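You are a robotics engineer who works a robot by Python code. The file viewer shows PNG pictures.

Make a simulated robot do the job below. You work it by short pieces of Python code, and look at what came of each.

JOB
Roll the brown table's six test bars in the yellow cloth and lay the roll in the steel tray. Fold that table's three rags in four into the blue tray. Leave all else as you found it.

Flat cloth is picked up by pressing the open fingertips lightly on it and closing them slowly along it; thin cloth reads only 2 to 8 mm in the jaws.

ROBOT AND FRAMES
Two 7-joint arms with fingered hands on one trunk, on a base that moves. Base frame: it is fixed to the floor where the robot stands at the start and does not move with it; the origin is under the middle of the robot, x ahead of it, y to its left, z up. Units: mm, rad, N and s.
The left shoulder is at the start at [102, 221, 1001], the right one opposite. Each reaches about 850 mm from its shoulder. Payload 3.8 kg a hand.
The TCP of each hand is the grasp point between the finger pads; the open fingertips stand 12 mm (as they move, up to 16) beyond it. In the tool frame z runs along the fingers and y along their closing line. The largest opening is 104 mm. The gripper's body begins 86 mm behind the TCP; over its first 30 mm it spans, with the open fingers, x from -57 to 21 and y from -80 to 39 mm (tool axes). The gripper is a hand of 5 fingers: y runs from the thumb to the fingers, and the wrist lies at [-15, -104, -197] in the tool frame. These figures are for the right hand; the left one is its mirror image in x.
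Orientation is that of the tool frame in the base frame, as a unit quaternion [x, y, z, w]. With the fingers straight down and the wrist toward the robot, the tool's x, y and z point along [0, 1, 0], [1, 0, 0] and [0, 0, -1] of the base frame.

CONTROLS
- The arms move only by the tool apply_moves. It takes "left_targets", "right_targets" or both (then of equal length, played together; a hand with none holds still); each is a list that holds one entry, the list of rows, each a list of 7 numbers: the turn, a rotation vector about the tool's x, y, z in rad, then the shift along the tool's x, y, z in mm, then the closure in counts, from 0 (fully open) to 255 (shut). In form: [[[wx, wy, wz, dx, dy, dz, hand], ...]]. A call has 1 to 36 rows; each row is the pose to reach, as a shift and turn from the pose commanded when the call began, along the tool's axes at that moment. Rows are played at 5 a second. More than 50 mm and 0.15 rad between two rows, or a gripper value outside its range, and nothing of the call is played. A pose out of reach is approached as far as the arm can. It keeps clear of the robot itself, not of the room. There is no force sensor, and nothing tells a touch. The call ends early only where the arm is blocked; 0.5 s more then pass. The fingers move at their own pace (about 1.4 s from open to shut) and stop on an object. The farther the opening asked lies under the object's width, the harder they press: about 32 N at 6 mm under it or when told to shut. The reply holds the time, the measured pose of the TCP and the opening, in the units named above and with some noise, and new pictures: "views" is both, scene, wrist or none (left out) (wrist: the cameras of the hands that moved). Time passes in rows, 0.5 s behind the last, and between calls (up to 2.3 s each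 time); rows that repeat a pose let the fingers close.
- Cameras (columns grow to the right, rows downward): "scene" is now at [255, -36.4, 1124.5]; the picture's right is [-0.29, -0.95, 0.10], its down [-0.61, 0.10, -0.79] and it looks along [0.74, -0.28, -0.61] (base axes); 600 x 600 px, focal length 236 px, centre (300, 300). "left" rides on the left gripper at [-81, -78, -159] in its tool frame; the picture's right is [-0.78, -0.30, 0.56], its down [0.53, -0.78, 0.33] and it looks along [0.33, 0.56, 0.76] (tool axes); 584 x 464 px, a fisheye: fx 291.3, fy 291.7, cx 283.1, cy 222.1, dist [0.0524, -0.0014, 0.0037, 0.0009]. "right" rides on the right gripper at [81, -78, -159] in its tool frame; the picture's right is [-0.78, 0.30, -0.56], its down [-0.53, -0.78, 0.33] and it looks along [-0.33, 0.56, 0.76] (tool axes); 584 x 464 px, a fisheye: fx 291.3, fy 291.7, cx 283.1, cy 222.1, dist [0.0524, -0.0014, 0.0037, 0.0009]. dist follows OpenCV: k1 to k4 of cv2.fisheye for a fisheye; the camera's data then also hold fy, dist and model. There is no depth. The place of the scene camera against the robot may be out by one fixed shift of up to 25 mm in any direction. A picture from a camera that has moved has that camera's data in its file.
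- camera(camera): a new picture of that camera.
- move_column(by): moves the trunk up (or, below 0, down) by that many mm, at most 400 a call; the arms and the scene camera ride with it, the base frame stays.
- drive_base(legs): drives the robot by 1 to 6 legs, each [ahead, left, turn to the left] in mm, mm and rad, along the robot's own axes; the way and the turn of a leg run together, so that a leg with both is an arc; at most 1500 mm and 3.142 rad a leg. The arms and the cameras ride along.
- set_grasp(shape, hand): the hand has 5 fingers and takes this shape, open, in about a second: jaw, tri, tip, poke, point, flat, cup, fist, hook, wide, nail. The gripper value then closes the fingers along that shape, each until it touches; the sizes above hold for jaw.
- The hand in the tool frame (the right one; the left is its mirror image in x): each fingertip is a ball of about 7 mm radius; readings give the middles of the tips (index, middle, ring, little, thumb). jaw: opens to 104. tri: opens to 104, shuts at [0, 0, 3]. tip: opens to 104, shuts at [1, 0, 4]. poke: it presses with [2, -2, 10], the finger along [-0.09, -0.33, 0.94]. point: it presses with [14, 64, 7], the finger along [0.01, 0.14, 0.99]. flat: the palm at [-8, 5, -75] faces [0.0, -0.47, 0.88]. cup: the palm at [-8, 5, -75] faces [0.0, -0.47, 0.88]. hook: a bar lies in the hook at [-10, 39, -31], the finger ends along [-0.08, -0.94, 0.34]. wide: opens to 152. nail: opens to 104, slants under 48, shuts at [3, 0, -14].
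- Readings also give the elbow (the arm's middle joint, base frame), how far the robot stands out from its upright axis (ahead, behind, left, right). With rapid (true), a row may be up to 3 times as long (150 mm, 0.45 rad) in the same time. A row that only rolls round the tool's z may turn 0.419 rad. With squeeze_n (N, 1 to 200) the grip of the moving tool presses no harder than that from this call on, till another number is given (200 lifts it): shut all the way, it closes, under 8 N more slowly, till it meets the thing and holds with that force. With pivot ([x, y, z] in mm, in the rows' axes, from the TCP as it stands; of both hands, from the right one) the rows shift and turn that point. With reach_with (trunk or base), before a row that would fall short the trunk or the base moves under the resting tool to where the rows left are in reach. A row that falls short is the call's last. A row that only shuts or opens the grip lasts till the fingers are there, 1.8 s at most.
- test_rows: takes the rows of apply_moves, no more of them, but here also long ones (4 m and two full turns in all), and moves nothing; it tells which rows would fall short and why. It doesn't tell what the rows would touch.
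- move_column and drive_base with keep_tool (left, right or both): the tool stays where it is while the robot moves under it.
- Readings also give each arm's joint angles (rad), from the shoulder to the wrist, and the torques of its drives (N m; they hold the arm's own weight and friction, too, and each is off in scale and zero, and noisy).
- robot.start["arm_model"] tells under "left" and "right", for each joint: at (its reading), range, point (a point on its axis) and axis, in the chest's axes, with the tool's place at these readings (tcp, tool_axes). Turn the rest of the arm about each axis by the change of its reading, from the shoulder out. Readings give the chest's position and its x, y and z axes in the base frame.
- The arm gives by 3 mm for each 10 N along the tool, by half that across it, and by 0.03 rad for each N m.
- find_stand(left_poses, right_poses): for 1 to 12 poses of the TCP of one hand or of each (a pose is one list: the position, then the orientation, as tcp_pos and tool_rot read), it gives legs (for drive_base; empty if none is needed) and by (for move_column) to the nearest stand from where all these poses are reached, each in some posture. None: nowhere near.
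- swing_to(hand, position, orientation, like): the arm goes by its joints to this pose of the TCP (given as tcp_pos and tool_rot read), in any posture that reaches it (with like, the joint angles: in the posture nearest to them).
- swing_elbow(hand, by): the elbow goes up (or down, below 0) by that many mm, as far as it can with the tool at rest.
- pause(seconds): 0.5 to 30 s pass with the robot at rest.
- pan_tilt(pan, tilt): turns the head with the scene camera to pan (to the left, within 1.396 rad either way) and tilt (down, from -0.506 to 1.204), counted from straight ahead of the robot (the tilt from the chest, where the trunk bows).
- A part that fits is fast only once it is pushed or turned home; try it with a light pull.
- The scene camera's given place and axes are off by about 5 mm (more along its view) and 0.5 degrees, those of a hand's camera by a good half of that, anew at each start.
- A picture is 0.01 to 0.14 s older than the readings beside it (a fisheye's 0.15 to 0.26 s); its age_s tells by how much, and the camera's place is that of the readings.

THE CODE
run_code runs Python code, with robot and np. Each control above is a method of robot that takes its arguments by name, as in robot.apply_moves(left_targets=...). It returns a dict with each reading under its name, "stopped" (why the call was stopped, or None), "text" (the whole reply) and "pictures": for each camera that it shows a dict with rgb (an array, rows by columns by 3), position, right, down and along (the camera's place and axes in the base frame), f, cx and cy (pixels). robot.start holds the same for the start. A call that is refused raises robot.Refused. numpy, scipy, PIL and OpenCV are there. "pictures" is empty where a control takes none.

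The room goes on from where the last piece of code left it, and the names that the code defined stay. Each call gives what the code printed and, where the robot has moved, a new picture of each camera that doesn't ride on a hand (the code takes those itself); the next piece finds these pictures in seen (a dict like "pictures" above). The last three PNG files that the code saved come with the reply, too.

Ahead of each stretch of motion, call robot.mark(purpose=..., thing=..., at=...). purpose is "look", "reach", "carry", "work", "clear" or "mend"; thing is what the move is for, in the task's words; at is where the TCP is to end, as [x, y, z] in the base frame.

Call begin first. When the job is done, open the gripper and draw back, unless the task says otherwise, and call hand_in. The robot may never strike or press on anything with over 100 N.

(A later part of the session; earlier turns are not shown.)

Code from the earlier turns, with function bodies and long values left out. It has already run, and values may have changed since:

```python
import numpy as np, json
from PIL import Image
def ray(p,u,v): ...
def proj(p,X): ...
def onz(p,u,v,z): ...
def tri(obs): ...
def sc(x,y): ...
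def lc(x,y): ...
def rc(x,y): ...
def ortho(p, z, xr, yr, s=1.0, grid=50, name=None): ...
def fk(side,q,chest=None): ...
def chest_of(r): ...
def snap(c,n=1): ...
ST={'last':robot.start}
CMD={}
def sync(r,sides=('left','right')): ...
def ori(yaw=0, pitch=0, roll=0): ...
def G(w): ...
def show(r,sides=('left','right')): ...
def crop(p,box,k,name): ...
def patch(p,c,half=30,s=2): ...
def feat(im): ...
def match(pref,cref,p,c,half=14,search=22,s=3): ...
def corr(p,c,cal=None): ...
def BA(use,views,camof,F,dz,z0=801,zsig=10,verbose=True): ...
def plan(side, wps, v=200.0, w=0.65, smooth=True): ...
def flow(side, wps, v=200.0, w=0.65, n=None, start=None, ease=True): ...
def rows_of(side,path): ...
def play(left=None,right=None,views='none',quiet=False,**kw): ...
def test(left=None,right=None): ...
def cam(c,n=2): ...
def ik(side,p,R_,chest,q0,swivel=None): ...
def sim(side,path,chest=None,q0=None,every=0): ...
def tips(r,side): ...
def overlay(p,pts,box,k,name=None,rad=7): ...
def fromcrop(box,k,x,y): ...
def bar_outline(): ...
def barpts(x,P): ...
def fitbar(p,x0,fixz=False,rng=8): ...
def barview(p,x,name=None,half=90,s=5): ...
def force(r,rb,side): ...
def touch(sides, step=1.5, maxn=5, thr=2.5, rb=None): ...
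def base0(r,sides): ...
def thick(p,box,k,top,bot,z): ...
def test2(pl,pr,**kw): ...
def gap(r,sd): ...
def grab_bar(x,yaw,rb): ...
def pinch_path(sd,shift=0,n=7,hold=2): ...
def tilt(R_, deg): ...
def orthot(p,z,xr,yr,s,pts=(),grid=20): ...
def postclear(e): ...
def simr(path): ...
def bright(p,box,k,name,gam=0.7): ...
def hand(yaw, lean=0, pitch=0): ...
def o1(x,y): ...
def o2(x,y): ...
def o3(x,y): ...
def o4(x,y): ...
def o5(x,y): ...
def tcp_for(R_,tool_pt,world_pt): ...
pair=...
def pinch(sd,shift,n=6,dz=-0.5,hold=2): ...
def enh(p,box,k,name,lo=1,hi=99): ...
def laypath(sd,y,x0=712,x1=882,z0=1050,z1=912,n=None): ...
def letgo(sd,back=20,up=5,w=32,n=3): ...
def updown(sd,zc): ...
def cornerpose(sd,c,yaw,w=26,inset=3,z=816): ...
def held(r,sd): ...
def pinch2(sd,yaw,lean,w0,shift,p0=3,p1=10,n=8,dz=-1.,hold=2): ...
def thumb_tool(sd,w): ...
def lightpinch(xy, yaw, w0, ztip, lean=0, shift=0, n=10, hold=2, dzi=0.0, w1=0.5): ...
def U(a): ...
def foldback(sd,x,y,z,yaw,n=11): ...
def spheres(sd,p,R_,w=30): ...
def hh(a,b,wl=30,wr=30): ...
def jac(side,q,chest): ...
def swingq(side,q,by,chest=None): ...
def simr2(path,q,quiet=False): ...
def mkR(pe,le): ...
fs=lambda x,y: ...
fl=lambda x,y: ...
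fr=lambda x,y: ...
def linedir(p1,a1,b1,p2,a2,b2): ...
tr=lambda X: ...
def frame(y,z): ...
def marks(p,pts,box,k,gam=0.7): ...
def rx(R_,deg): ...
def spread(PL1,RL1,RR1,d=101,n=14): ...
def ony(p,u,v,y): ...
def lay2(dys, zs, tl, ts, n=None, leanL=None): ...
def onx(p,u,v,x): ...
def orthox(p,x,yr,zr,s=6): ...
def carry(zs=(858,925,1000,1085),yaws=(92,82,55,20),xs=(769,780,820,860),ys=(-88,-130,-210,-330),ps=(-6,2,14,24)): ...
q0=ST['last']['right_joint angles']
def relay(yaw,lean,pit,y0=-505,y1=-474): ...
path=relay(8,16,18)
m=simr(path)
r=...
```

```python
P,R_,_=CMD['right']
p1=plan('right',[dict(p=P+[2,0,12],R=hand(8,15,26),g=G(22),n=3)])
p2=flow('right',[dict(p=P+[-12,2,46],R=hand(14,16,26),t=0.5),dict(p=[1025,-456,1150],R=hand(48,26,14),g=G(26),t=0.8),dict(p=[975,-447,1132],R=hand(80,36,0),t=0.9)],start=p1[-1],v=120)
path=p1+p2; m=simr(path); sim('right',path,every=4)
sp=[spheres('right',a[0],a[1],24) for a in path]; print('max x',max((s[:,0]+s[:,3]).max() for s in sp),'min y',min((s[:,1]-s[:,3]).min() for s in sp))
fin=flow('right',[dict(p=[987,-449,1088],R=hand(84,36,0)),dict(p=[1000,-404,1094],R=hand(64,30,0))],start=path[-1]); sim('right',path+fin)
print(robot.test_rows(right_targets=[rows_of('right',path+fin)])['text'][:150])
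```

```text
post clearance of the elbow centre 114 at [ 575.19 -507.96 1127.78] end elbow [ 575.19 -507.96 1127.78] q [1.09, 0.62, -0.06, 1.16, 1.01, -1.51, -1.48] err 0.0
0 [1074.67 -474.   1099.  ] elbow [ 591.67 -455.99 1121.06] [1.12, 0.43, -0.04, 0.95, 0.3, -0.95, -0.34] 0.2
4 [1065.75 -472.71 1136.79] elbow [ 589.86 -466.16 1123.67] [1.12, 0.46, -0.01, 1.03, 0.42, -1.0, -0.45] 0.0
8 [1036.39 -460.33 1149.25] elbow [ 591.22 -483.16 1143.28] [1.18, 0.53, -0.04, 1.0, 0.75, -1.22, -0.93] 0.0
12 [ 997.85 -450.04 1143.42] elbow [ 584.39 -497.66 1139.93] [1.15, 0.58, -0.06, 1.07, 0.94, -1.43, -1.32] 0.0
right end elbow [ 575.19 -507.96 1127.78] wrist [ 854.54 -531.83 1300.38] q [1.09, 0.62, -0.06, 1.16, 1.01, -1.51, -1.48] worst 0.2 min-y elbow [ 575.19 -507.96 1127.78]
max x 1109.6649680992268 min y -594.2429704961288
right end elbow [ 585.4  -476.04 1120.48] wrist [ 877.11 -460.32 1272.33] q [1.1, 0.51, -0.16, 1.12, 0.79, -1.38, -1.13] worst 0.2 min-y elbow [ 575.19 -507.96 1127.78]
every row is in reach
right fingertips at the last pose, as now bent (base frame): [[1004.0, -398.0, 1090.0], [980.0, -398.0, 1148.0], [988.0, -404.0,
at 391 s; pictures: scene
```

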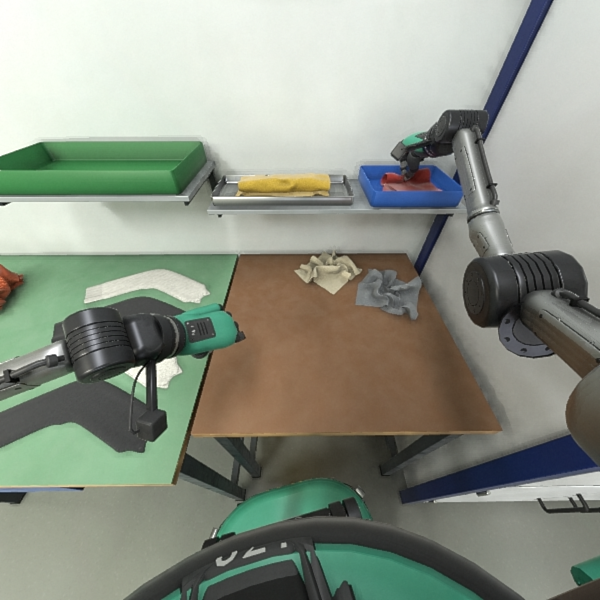

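```python
robot.mark(purpose='mend',thing='red rag, upper half',at=[975,-447,1132])
r=play(right=path[:9],quiet=True); R1=cam('right',3)
r=play(right=path[9:]); R2=cam('right',3); S=cam('scene',3)
pair(R1,R2,'b.png',bl=(40,100,400,464),br=(40,100,400,464),k=3)
crop(S,(330,100,530,300),5,'a.png')
Image.fromarray(np.hstack([orthot(q,1080,(930,1130),(-590,-350),3.5) for q in(R1,R2)])).save('c.png')
```

```text
t 395.0 stopped None base [253.9, -176.8, 0.202] chest [244.3, -178.8, 1229.7] out [680.0, 360.0, 520.0, 530.0]
  right [ 974.9 -448.4 1131.1] err [-0.1 -1.4 -0.9] [-0.004, -0.002, 0.002] w 27.0 elbow [573.9, -510.1, 1126.0] q [1.079, 0.621, -0.052, 1.162, 1.019, -1.51, -1.478]
at 395 s; pictures: scene, a.png, c.png
```

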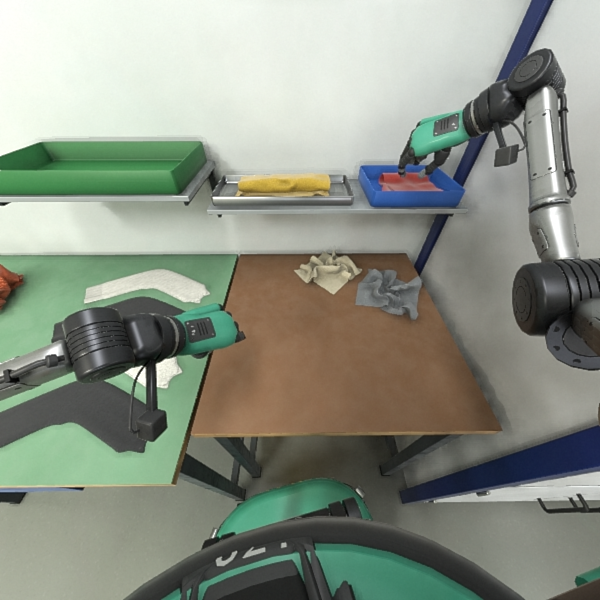

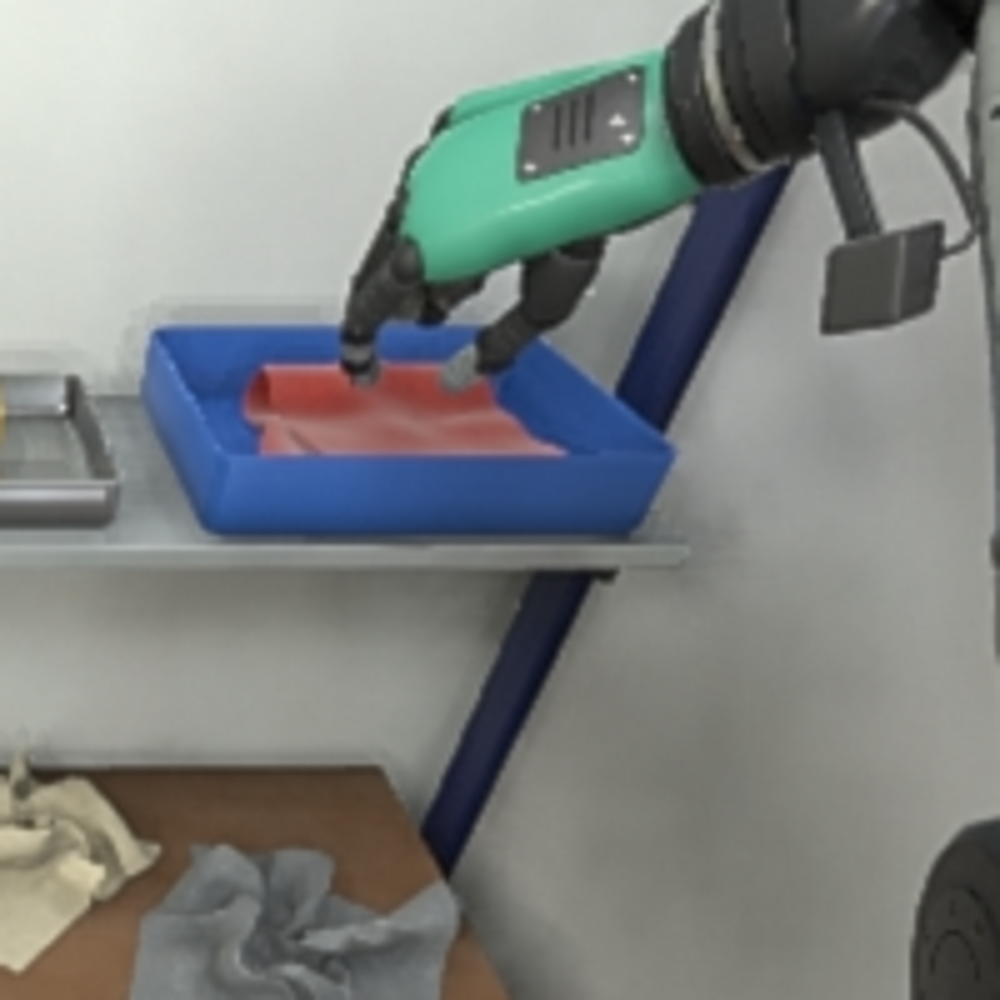

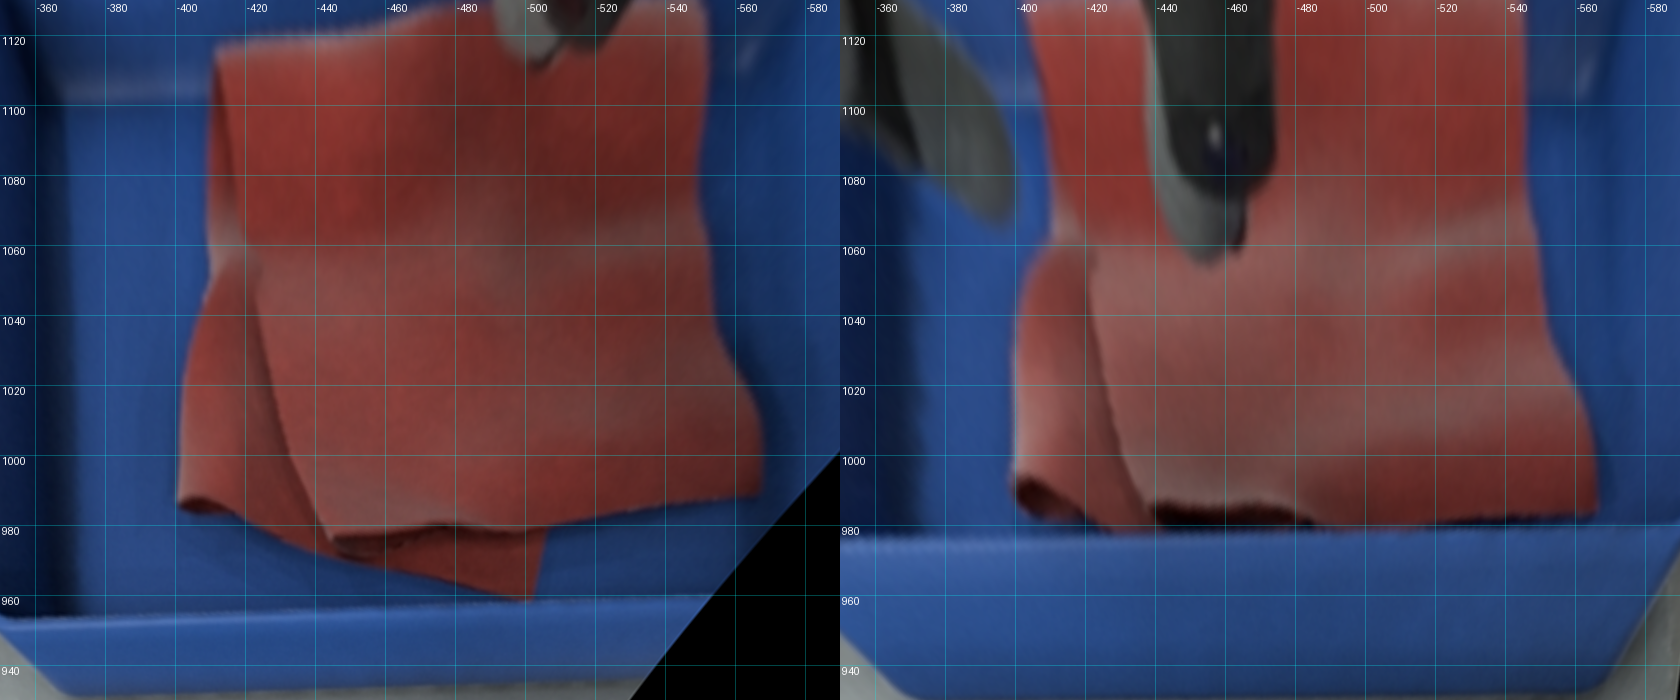

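```python
def zoom(p,X,h=60,k=7,gam=0.7,pts=()):
    u,v=proj(p,np.array(X,float)); b=(int(u-h),int(v-h),int(u+h),int(v+h)); print(b); return marks(p,pts,b,k,gam)
Image.fromarray(np.hstack([zoom(q,[985,-440,1082],70,7) for q in (R1,R2)])).save('a.png')
Image.fromarray(np.hstack([np.array(Image.fromarray(q['rgb']).resize((876,696),Image.BICUBIC)) for q in (R1,R2)])).save('b.png')
```

```text
(73, 215, 213, 355)
(157, 195, 297, 335)
at 395 s; pictures: a.png, b.png
```

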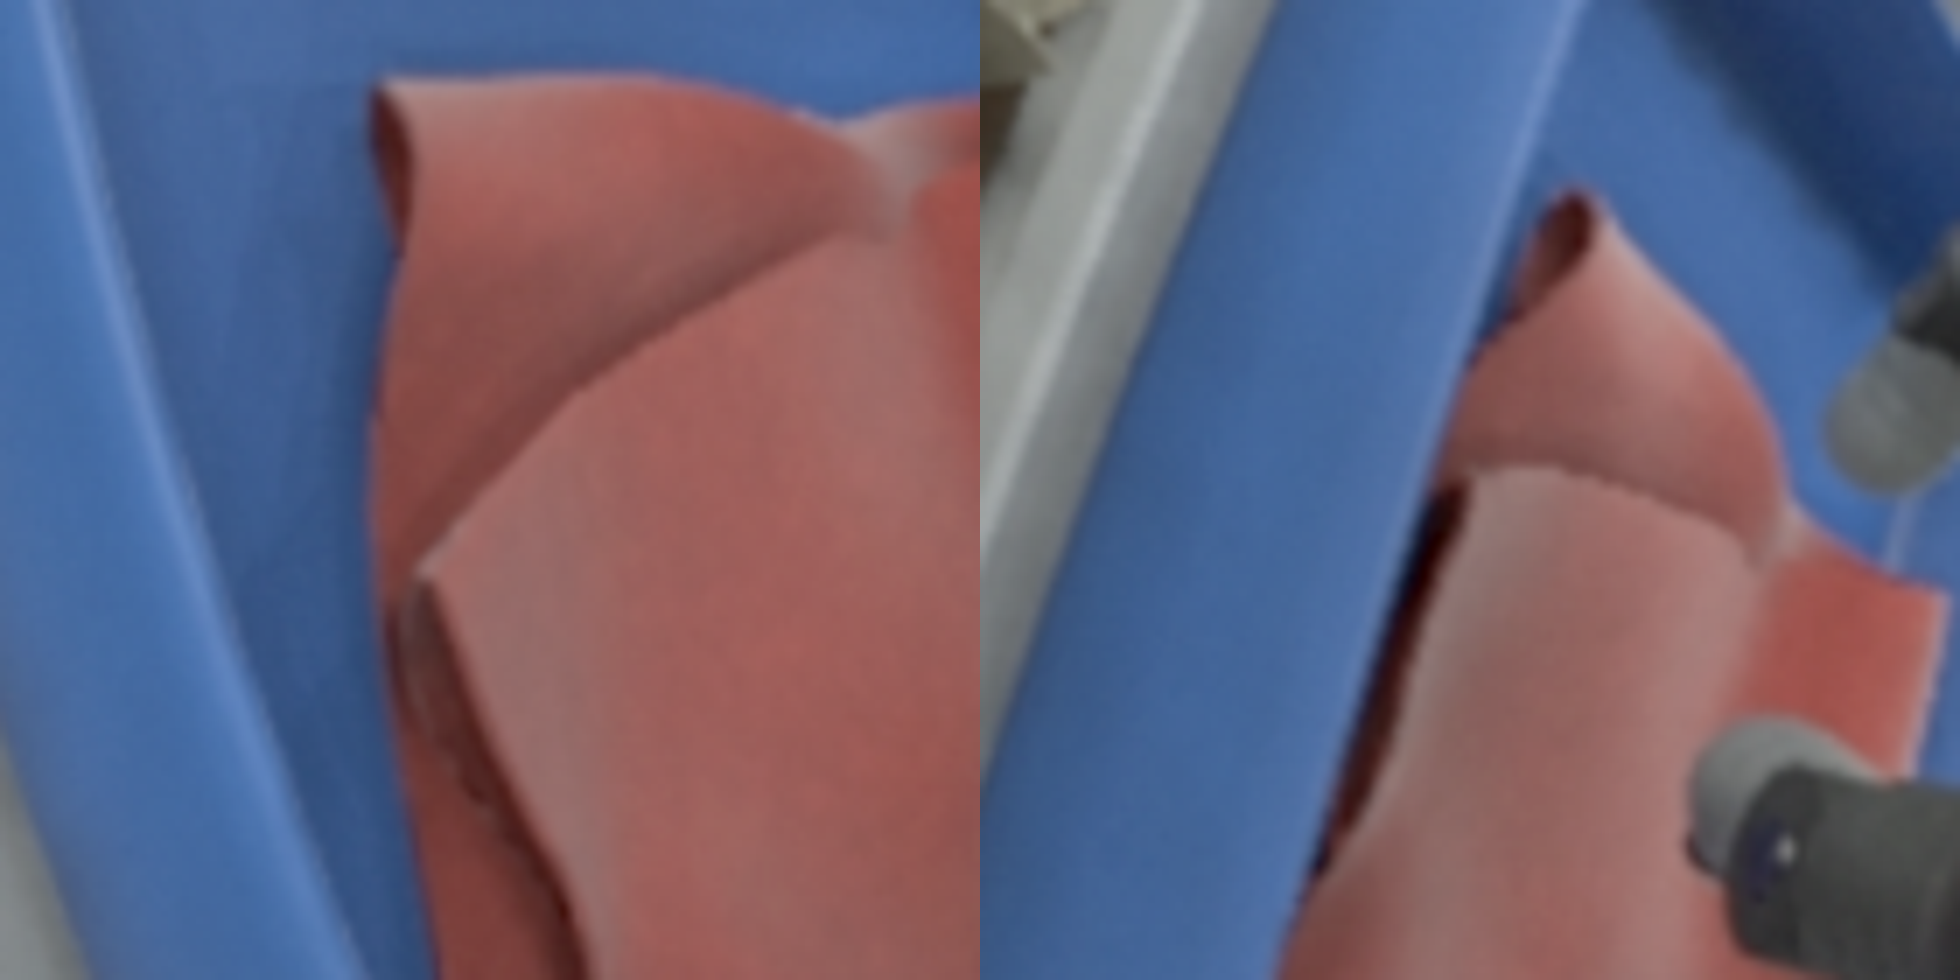

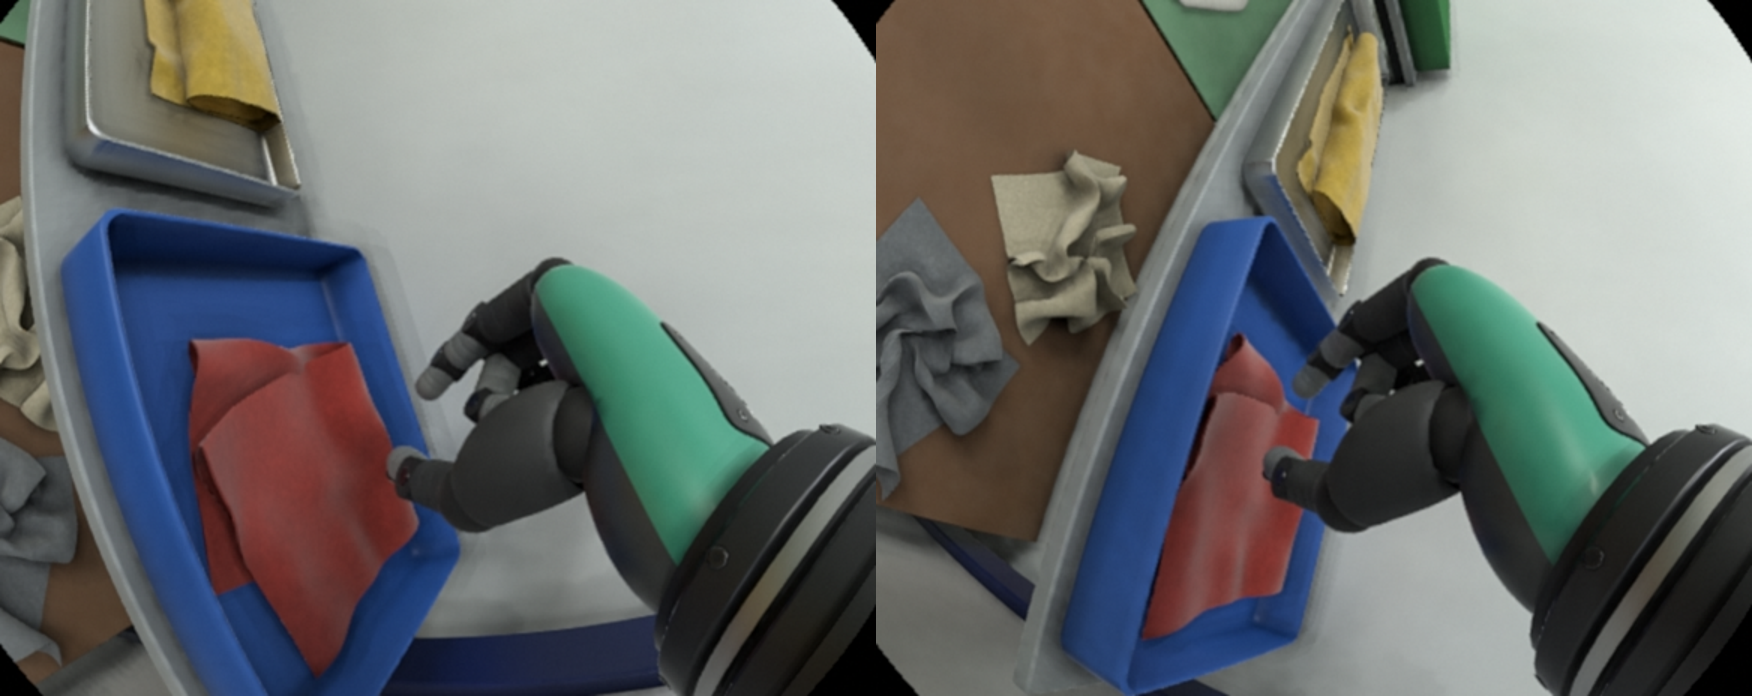

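```python
f1=lambda u,v:(R1,73+u/7-.5,215+v/7-.5); f2=lambda u,v:(R2,157+(u-980)/7-.5,195+v/7-.5)
g1=lambda u,v:(R1,u/1.5-.2,v/1.5-.2); g2=lambda u,v:(R2,(u-876)/1.5-.2,v/1.5-.2)
for nm,o in dict(Mtop=[f1(428,573),f2(1468,476)],M2=[f1(385,85),f2(1585,195)],C=[g1(348,344),g2(1317,419)],T=[g1(318,677),g2(1148,638)],O=[g1(416,525),g2(1280,592)],floorcorner=[g1(419,550),g2(1258,618)],rim=[g1(108,212),g2(1268,218)],neck=[f1(870,235),f2(1755,562)]).items(): print(nm,*tri(o))
```

```text
Mtop [ 966.72 -443.78 1093.2 ] [0.2, 0.2]
M2 [ 984.11 -401.86 1083.35] [0.3, 0.3]
C [1082.88 -415.34 1098.22] [0.1, 0.1]
T [ 989.37 -566.62 1080.11] [0.6, 0.6]
O [1102.83 -538.51 1094.19] [0.2, 0.2]
floorcorner [1124.02 -566.66 1075.9 ] [1.8, 1.8]
rim [ 936.56 -363.46 1110.35] [0.4, 0.4]
neck [1045.71 -424.59 1085.06] [0.8, 0.8]
at 395 s; pictures: none, as the robot has not moved
```

```python
Pq=np.array([981.,-445.5,1092.6])
robot.mark(purpose='mend',thing='red rag, upper half',at=Pq.tolist())
path=flow('right',[dict(p=Pq+[-2,0,16],R=hand(84,36,-5),g=G(23),t=0.5),dict(p=Pq,R=hand(85,36,-7),g=G(22),t=0.5)],v=80); simr(path)
r=play(right=path,quiet=True); Ra=cam('right',2)
path=pinch2('right',85,36,22,1.5,p0=-7,p1=-4,n=5,dz=-1,hold=2)
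r=play(right=path,squeeze_n=12); print(held(r,'right')); Rb=cam('right',3)
pair(Ra,Rb,'a.png',bl=(170,180,370,400),br=(170,180,370,400),k=5)
```

```text
post clearance of the elbow centre 114 at [ 574.78 -507.66 1125.42] end elbow [ 572.31 -505.79 1117.56] q [1.05, 0.61, -0.11, 1.14, 0.97, -1.47, -1.53] err 0.0
t 398.3 stopped None base [253.9, -176.7, 0.202] chest [244.4, -178.7, 1229.7] out [690.0, 360.0, 520.0, 520.0]
  right [ 981.1 -444.8 1090.4] err [-0.03 -0.79 -1.2 ] [-0.001, 0.0, 0.002] w 0.0 elbow [572.1, -507.0, 1116.0] q [1.038, 0.609, -0.082, 1.122, 1.012, -1.47, -1.566]
10.6
at 399 s; pictures: scene, a.png
```

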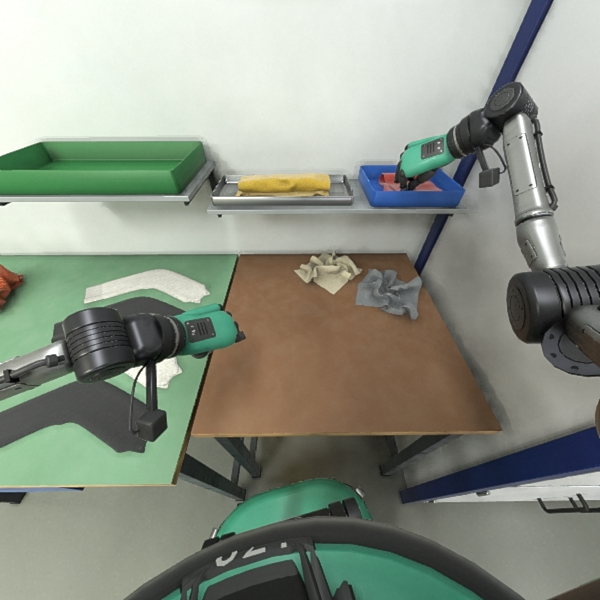

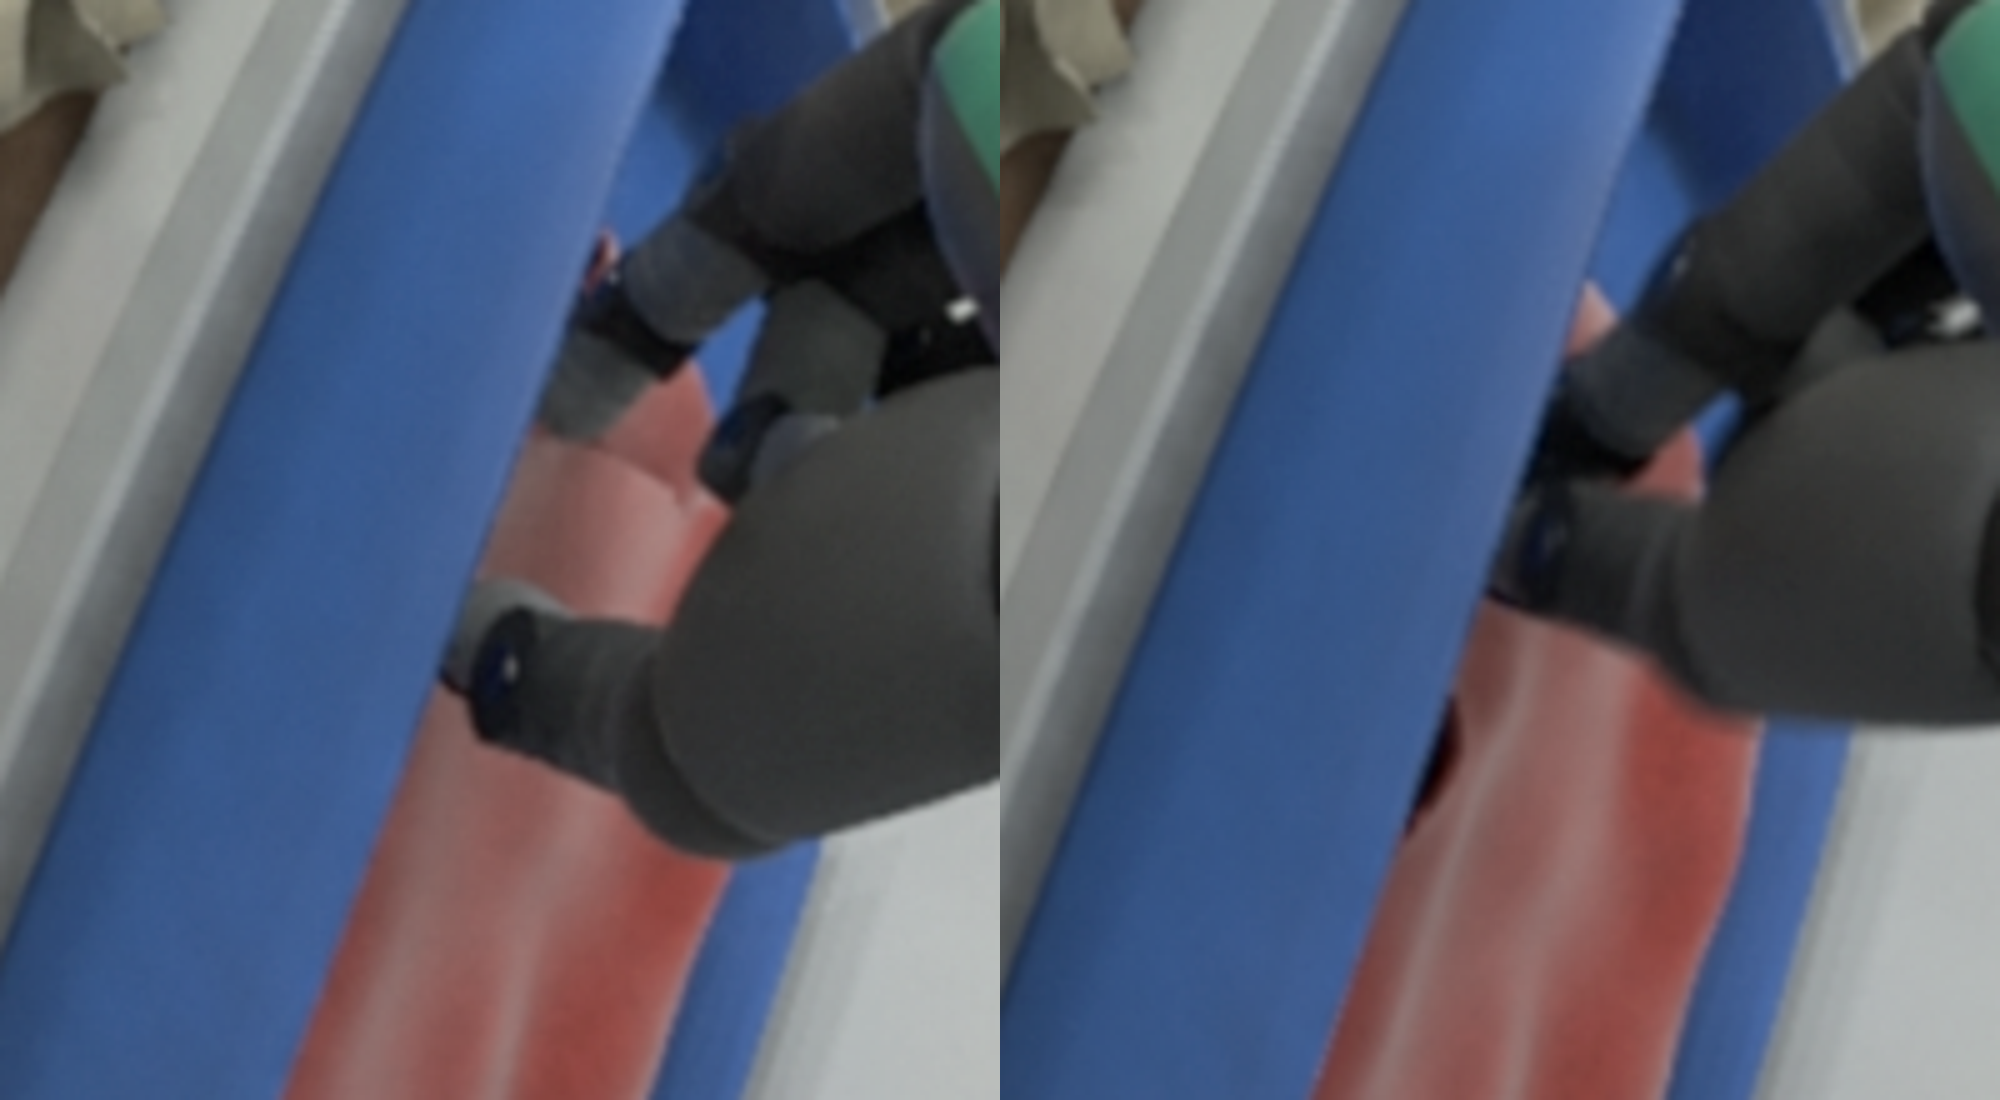

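```python
Pq=np.array([982.,-448,1088.5]); RR_=hand(85,36,-4)
path=plan('right',[dict(p=Pq+[0,1,13],R=RR_,g=G(14),n=2),dict(p=Pq+[0,0,11],g=G(25),n=2)])
rb=base0(play(right=path,quiet=True),['right'])
r=play(right=plan('right',[dict(p=Pq,n=3)]),quiet=True)
print(touch('right',step=1.5,maxn=4,thr=2.0,rb=rb))
Ra=cam('right',2); show(ST['last'],('right',))
enh(Ra,(170,180,370,400),5,'a.png'); crop(cam('scene',3),(360,150,460,220),10,'b.png')
```

```text
right z 1088.5 F -0.3 +- 0.5 give 0.1 -> -0.2
   right z 1087.0 F -0.3 +- 0.5 give -0.5 -> -0.5
   right z 1085.5 F -0.4 +- 0.5 give -0.5 -> -0.5
   right z 1084.0 F -0.4 +- 0.5 give -0.6 -> -0.6
   right z 1082.5 F 0.8 +- 0.5 give -0.2 -> 0.6
{}
t 405.5 stopped None base [253.9, -176.7, 0.202] chest [244.3, -178.6, 1229.7] out [690.0, 360.0, 520.0, 530.0]
  right [ 981.8 -448.5 1081.4] err [-0.2 -0.5 -1.1] [-0.001, -0.002, 0.002] w 24.1 elbow [570.1, -507.9, 1113.1] q [1.023, 0.613, -0.077, 1.115, 1.018, -1.456, -1.583]
at 406 s; pictures: scene, a.png, b.png
```

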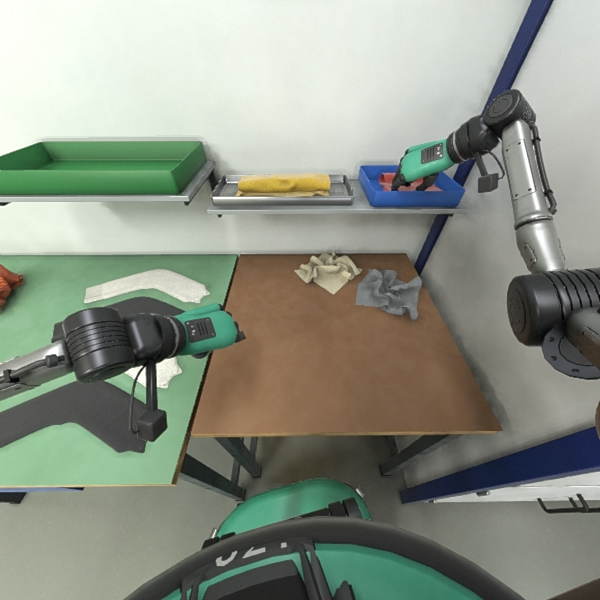

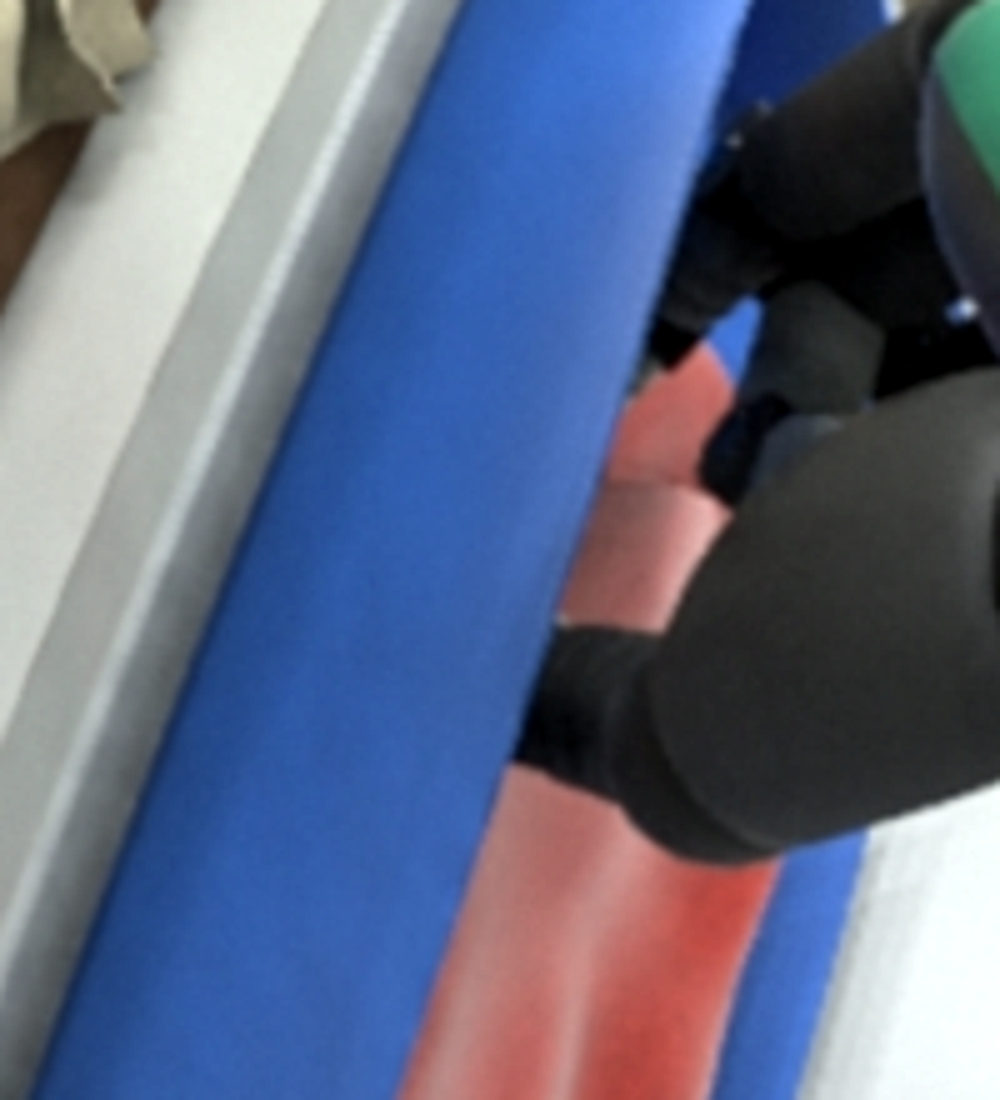

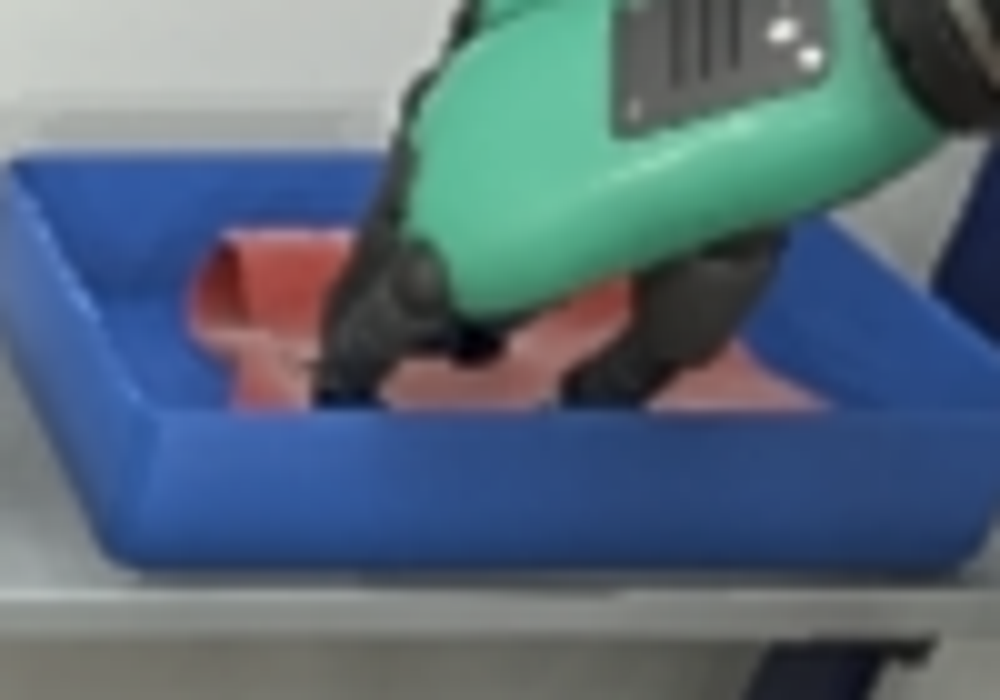

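```python
path=pinch2('right',85,36,25,9,p0=-4,p1=-2,n=6,dz=0.3,hold=2)
r=play(right=path,squeeze_n=12); print(held(r,'right'),force(r,rb,'right')); Rb=cam('right',3)
enh(Rb,(170,180,370,400),5,'a.png'); crop(cam('scene',3),(360,150,460,220),10,'b.png')
```

```text
t 407.7 stopped None base [253.9, -176.7, 0.202] chest [244.3, -178.7, 1229.7] out [680.0, 360.0, 520.0, 530.0]
  right [ 982.7 -439.8 1081.6] err [-0.08 -0.77 -1.2 ] [0.006, -0.0, 0.0] w 7.4 elbow [570.9, -503.9, 1114.0] q [1.03, 0.6, -0.075, 1.101, 1.031, -1.456, -1.592]
13.9 (0.05272572274138816, 0.4644170435290258)
at 408 s; pictures: scene, a.png, b.png
```

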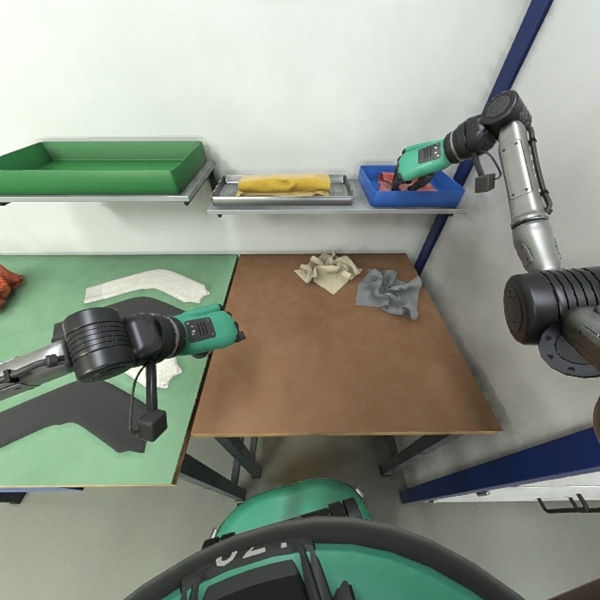

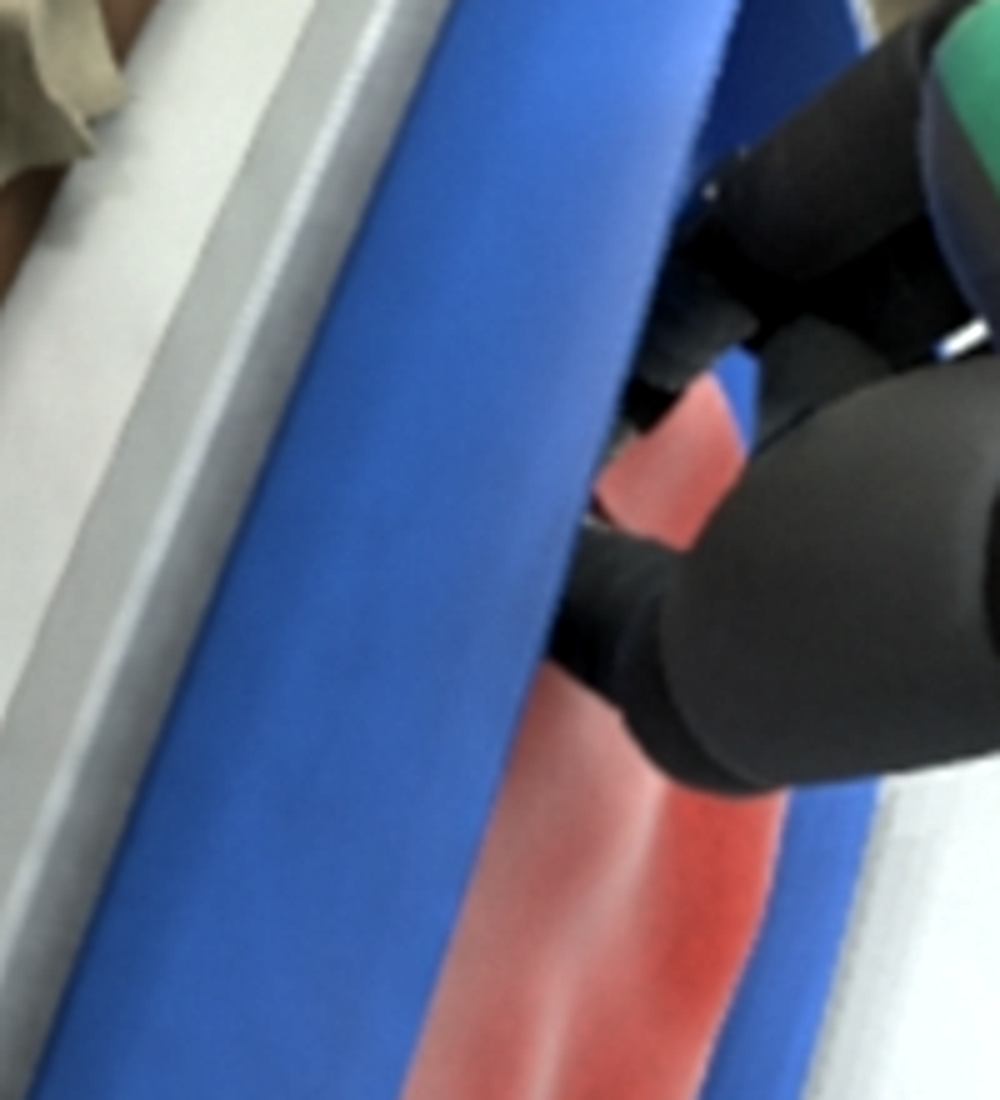

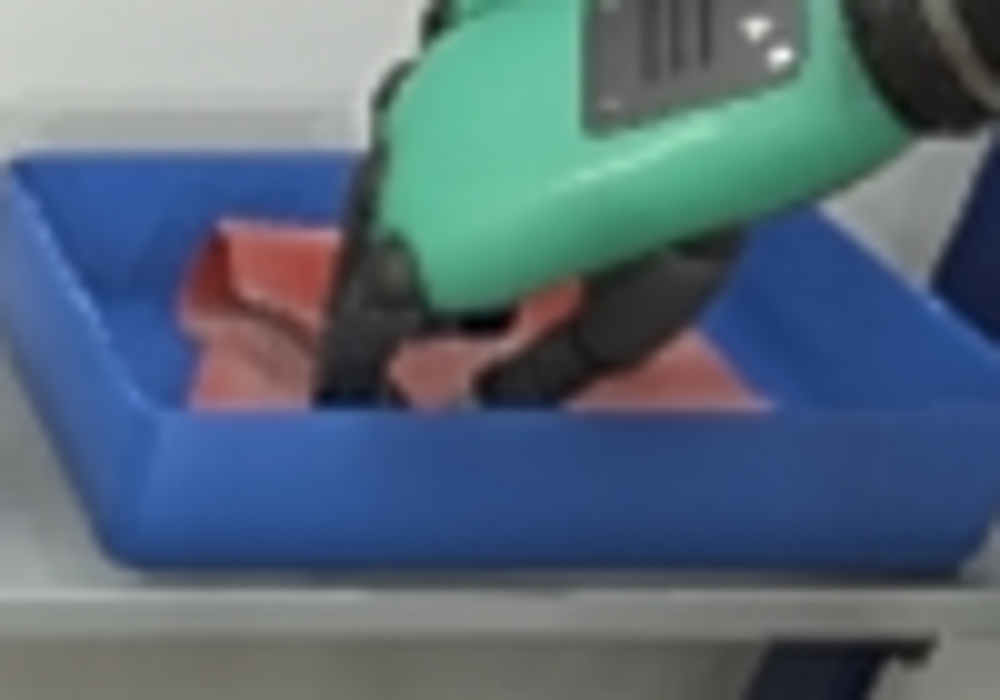

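```python
robot.mark(purpose='mend',thing='red rag, upper half',at=[992,-425,1122])
path=flow('right',[dict(p=[984,-440,1105],R=hand(84,35,-2),t=0.5),dict(p=[992,-425,1122],R=hand(74,30,-4),t=0.6)],v=80); simr(path)
r=play(right=path); print(held(r,'right')); R3=cam('right',3); S=cam('scene',3)
enh(R3,(130,150,400,464),3,'a.png'); crop(S,(350,140,470,220),9,'b.png')
Image.fromarray(orthot(R3,1080,(930,1130),(-590,-350),3.5)).save('c.png')
```

```text
post clearance of the elbow centre 119 at [ 574.31 -503.22 1119.55] end elbow [ 592.56 -484.42 1148.2 ] q [1.2, 0.55, -0.18, 1.03, 0.87, -1.5, -1.31] err 0.0
t 409.5 stopped None base [253.9, -176.7, 0.202] chest [244.3, -178.8, 1229.7] out [700.0, 360.0, 520.0, 490.0]
  right [ 992.2 -425.9 1121.1] err [ 0.2 -0.9 -0.9] [0.0, -0.001, 0.004] w 4.4 elbow [592.0, -485.0, 1147.0] q [1.199, 0.552, -0.18, 1.035, 0.869, -1.492, -1.304]
14.0
at 409 s; pictures: scene, a.png, b.png, c.png
```

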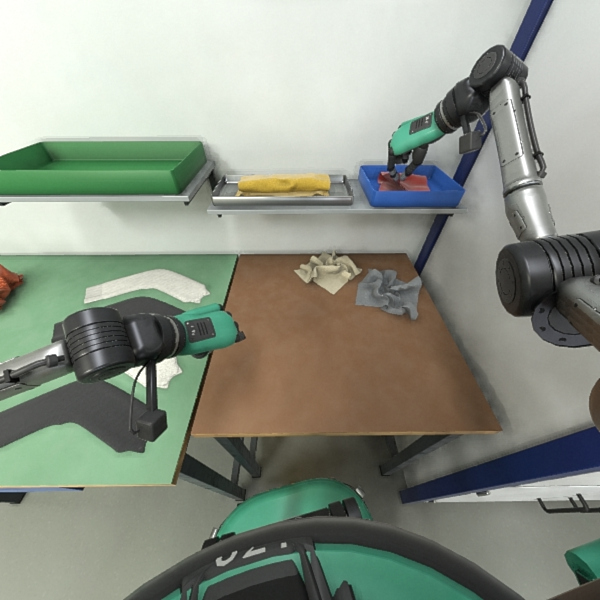

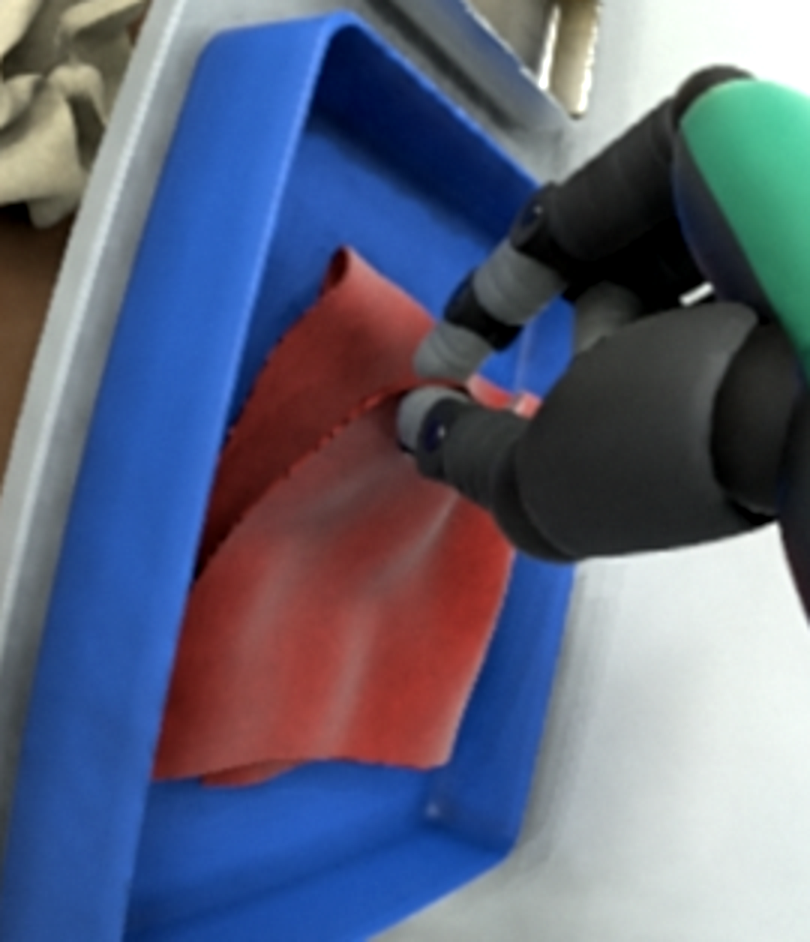

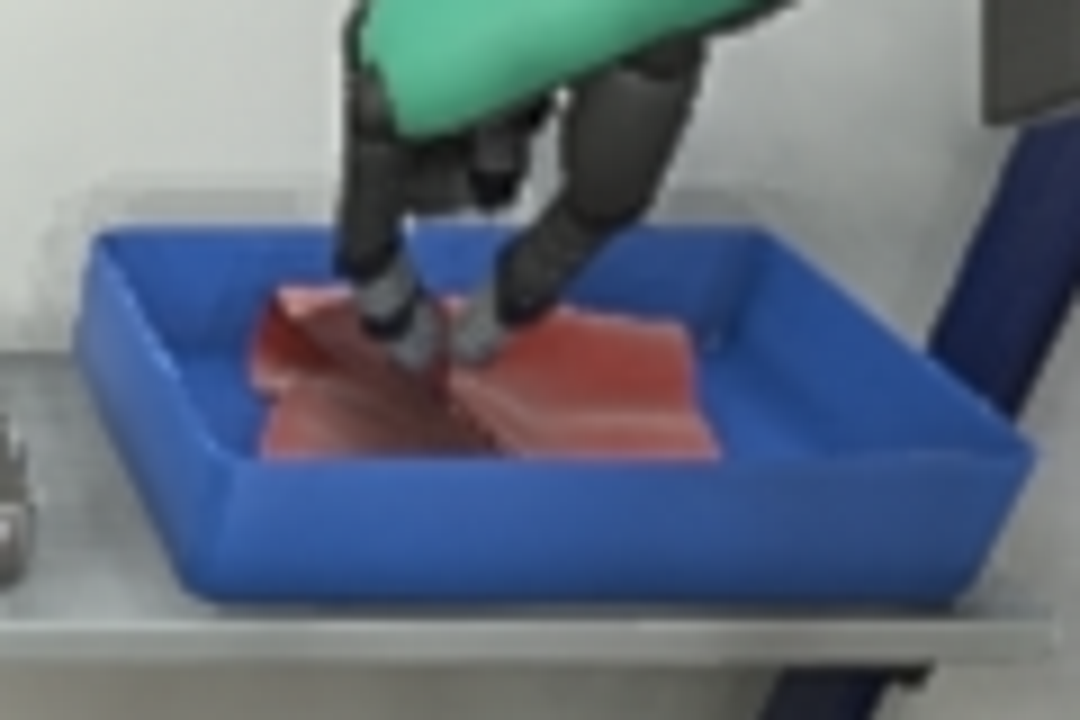

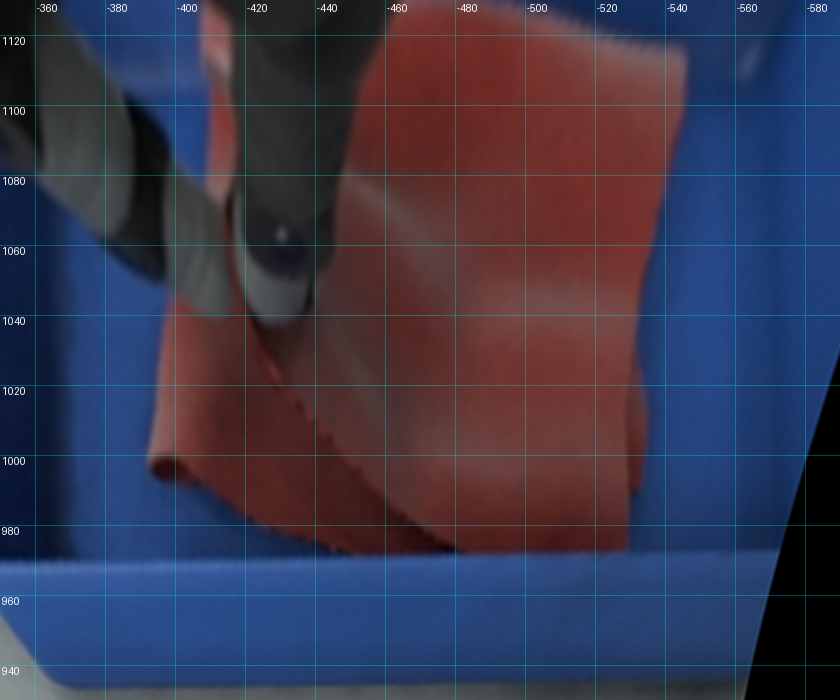

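```python
robot.mark(purpose='mend',thing='red rag, upper half',at=[1001,-405,1094])
p1=flow('right',[dict(p=[999,-408,1112],R=hand(67,27,0),t=0.5),dict(p=[1001,-404,1094],R=hand(64,27,5),t=0.5)],v=80)
P=p1[-1][0]
p2=[(P+np.array([0,0,3*i]),p1[-1][1],G(7*i)) for i in(1,2,3)]
p3=flow('right',[dict(p=P+[-6,-8,42],t=0.5),dict(p=[960,-420,1165],R=hand(36,16,6),g=G(30),t=0.8)],start=p2[-1],v=140)
path=p1+p2+p3; m=simr(path)
for a in p1[-1:]+p2:
    sp=spheres('right',a[0],a[1],104*(1-a[2]/255)); k=sp[:,2]-sp[:,3]<1110; print('max y below rim',(sp[k,1]+sp[k,3]).max().round())
r=play(right=path); R3=cam('right',3); S=cam('scene',3)
Image.fromarray(R3['rgb']).resize((1168,928),Image.BICUBIC).save('a.png'); crop(S,(350,140,470,220),9,'b.png')
Image.fromarray(orthot(R3,1080,(930,1130),(-590,-350),3.5)).save('c.png')
```

```text
post clearance of the elbow centre 136 at [ 587.58 -485.67 1134.23] end elbow [ 587.58 -485.67 1134.23] q [1.14, 0.54, -0.12, 1.3, 0.65, -1.57, -0.54] err 0.0
max y below rim -362.0
max y below rim -367.0
max y below rim -364.0
max y below rim -361.0
t 413.0 stopped None base [253.9, -176.7, 0.202] chest [244.5, -178.6, 1229.4] out [680.0, 360.0, 520.0, 440.0]
  right [ 959.5 -420.8 1164.3] err [-0.5 -0.8 -0.7] [-0.003, -0.002, 0.003] w 29.1 elbow [588.1, -482.9, 1130.9] q [1.134, 0.532, -0.101, 1.311, 0.635, -1.58, -0.541]
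at 413 s; pictures: scene, a.png, b.png, c.png
```

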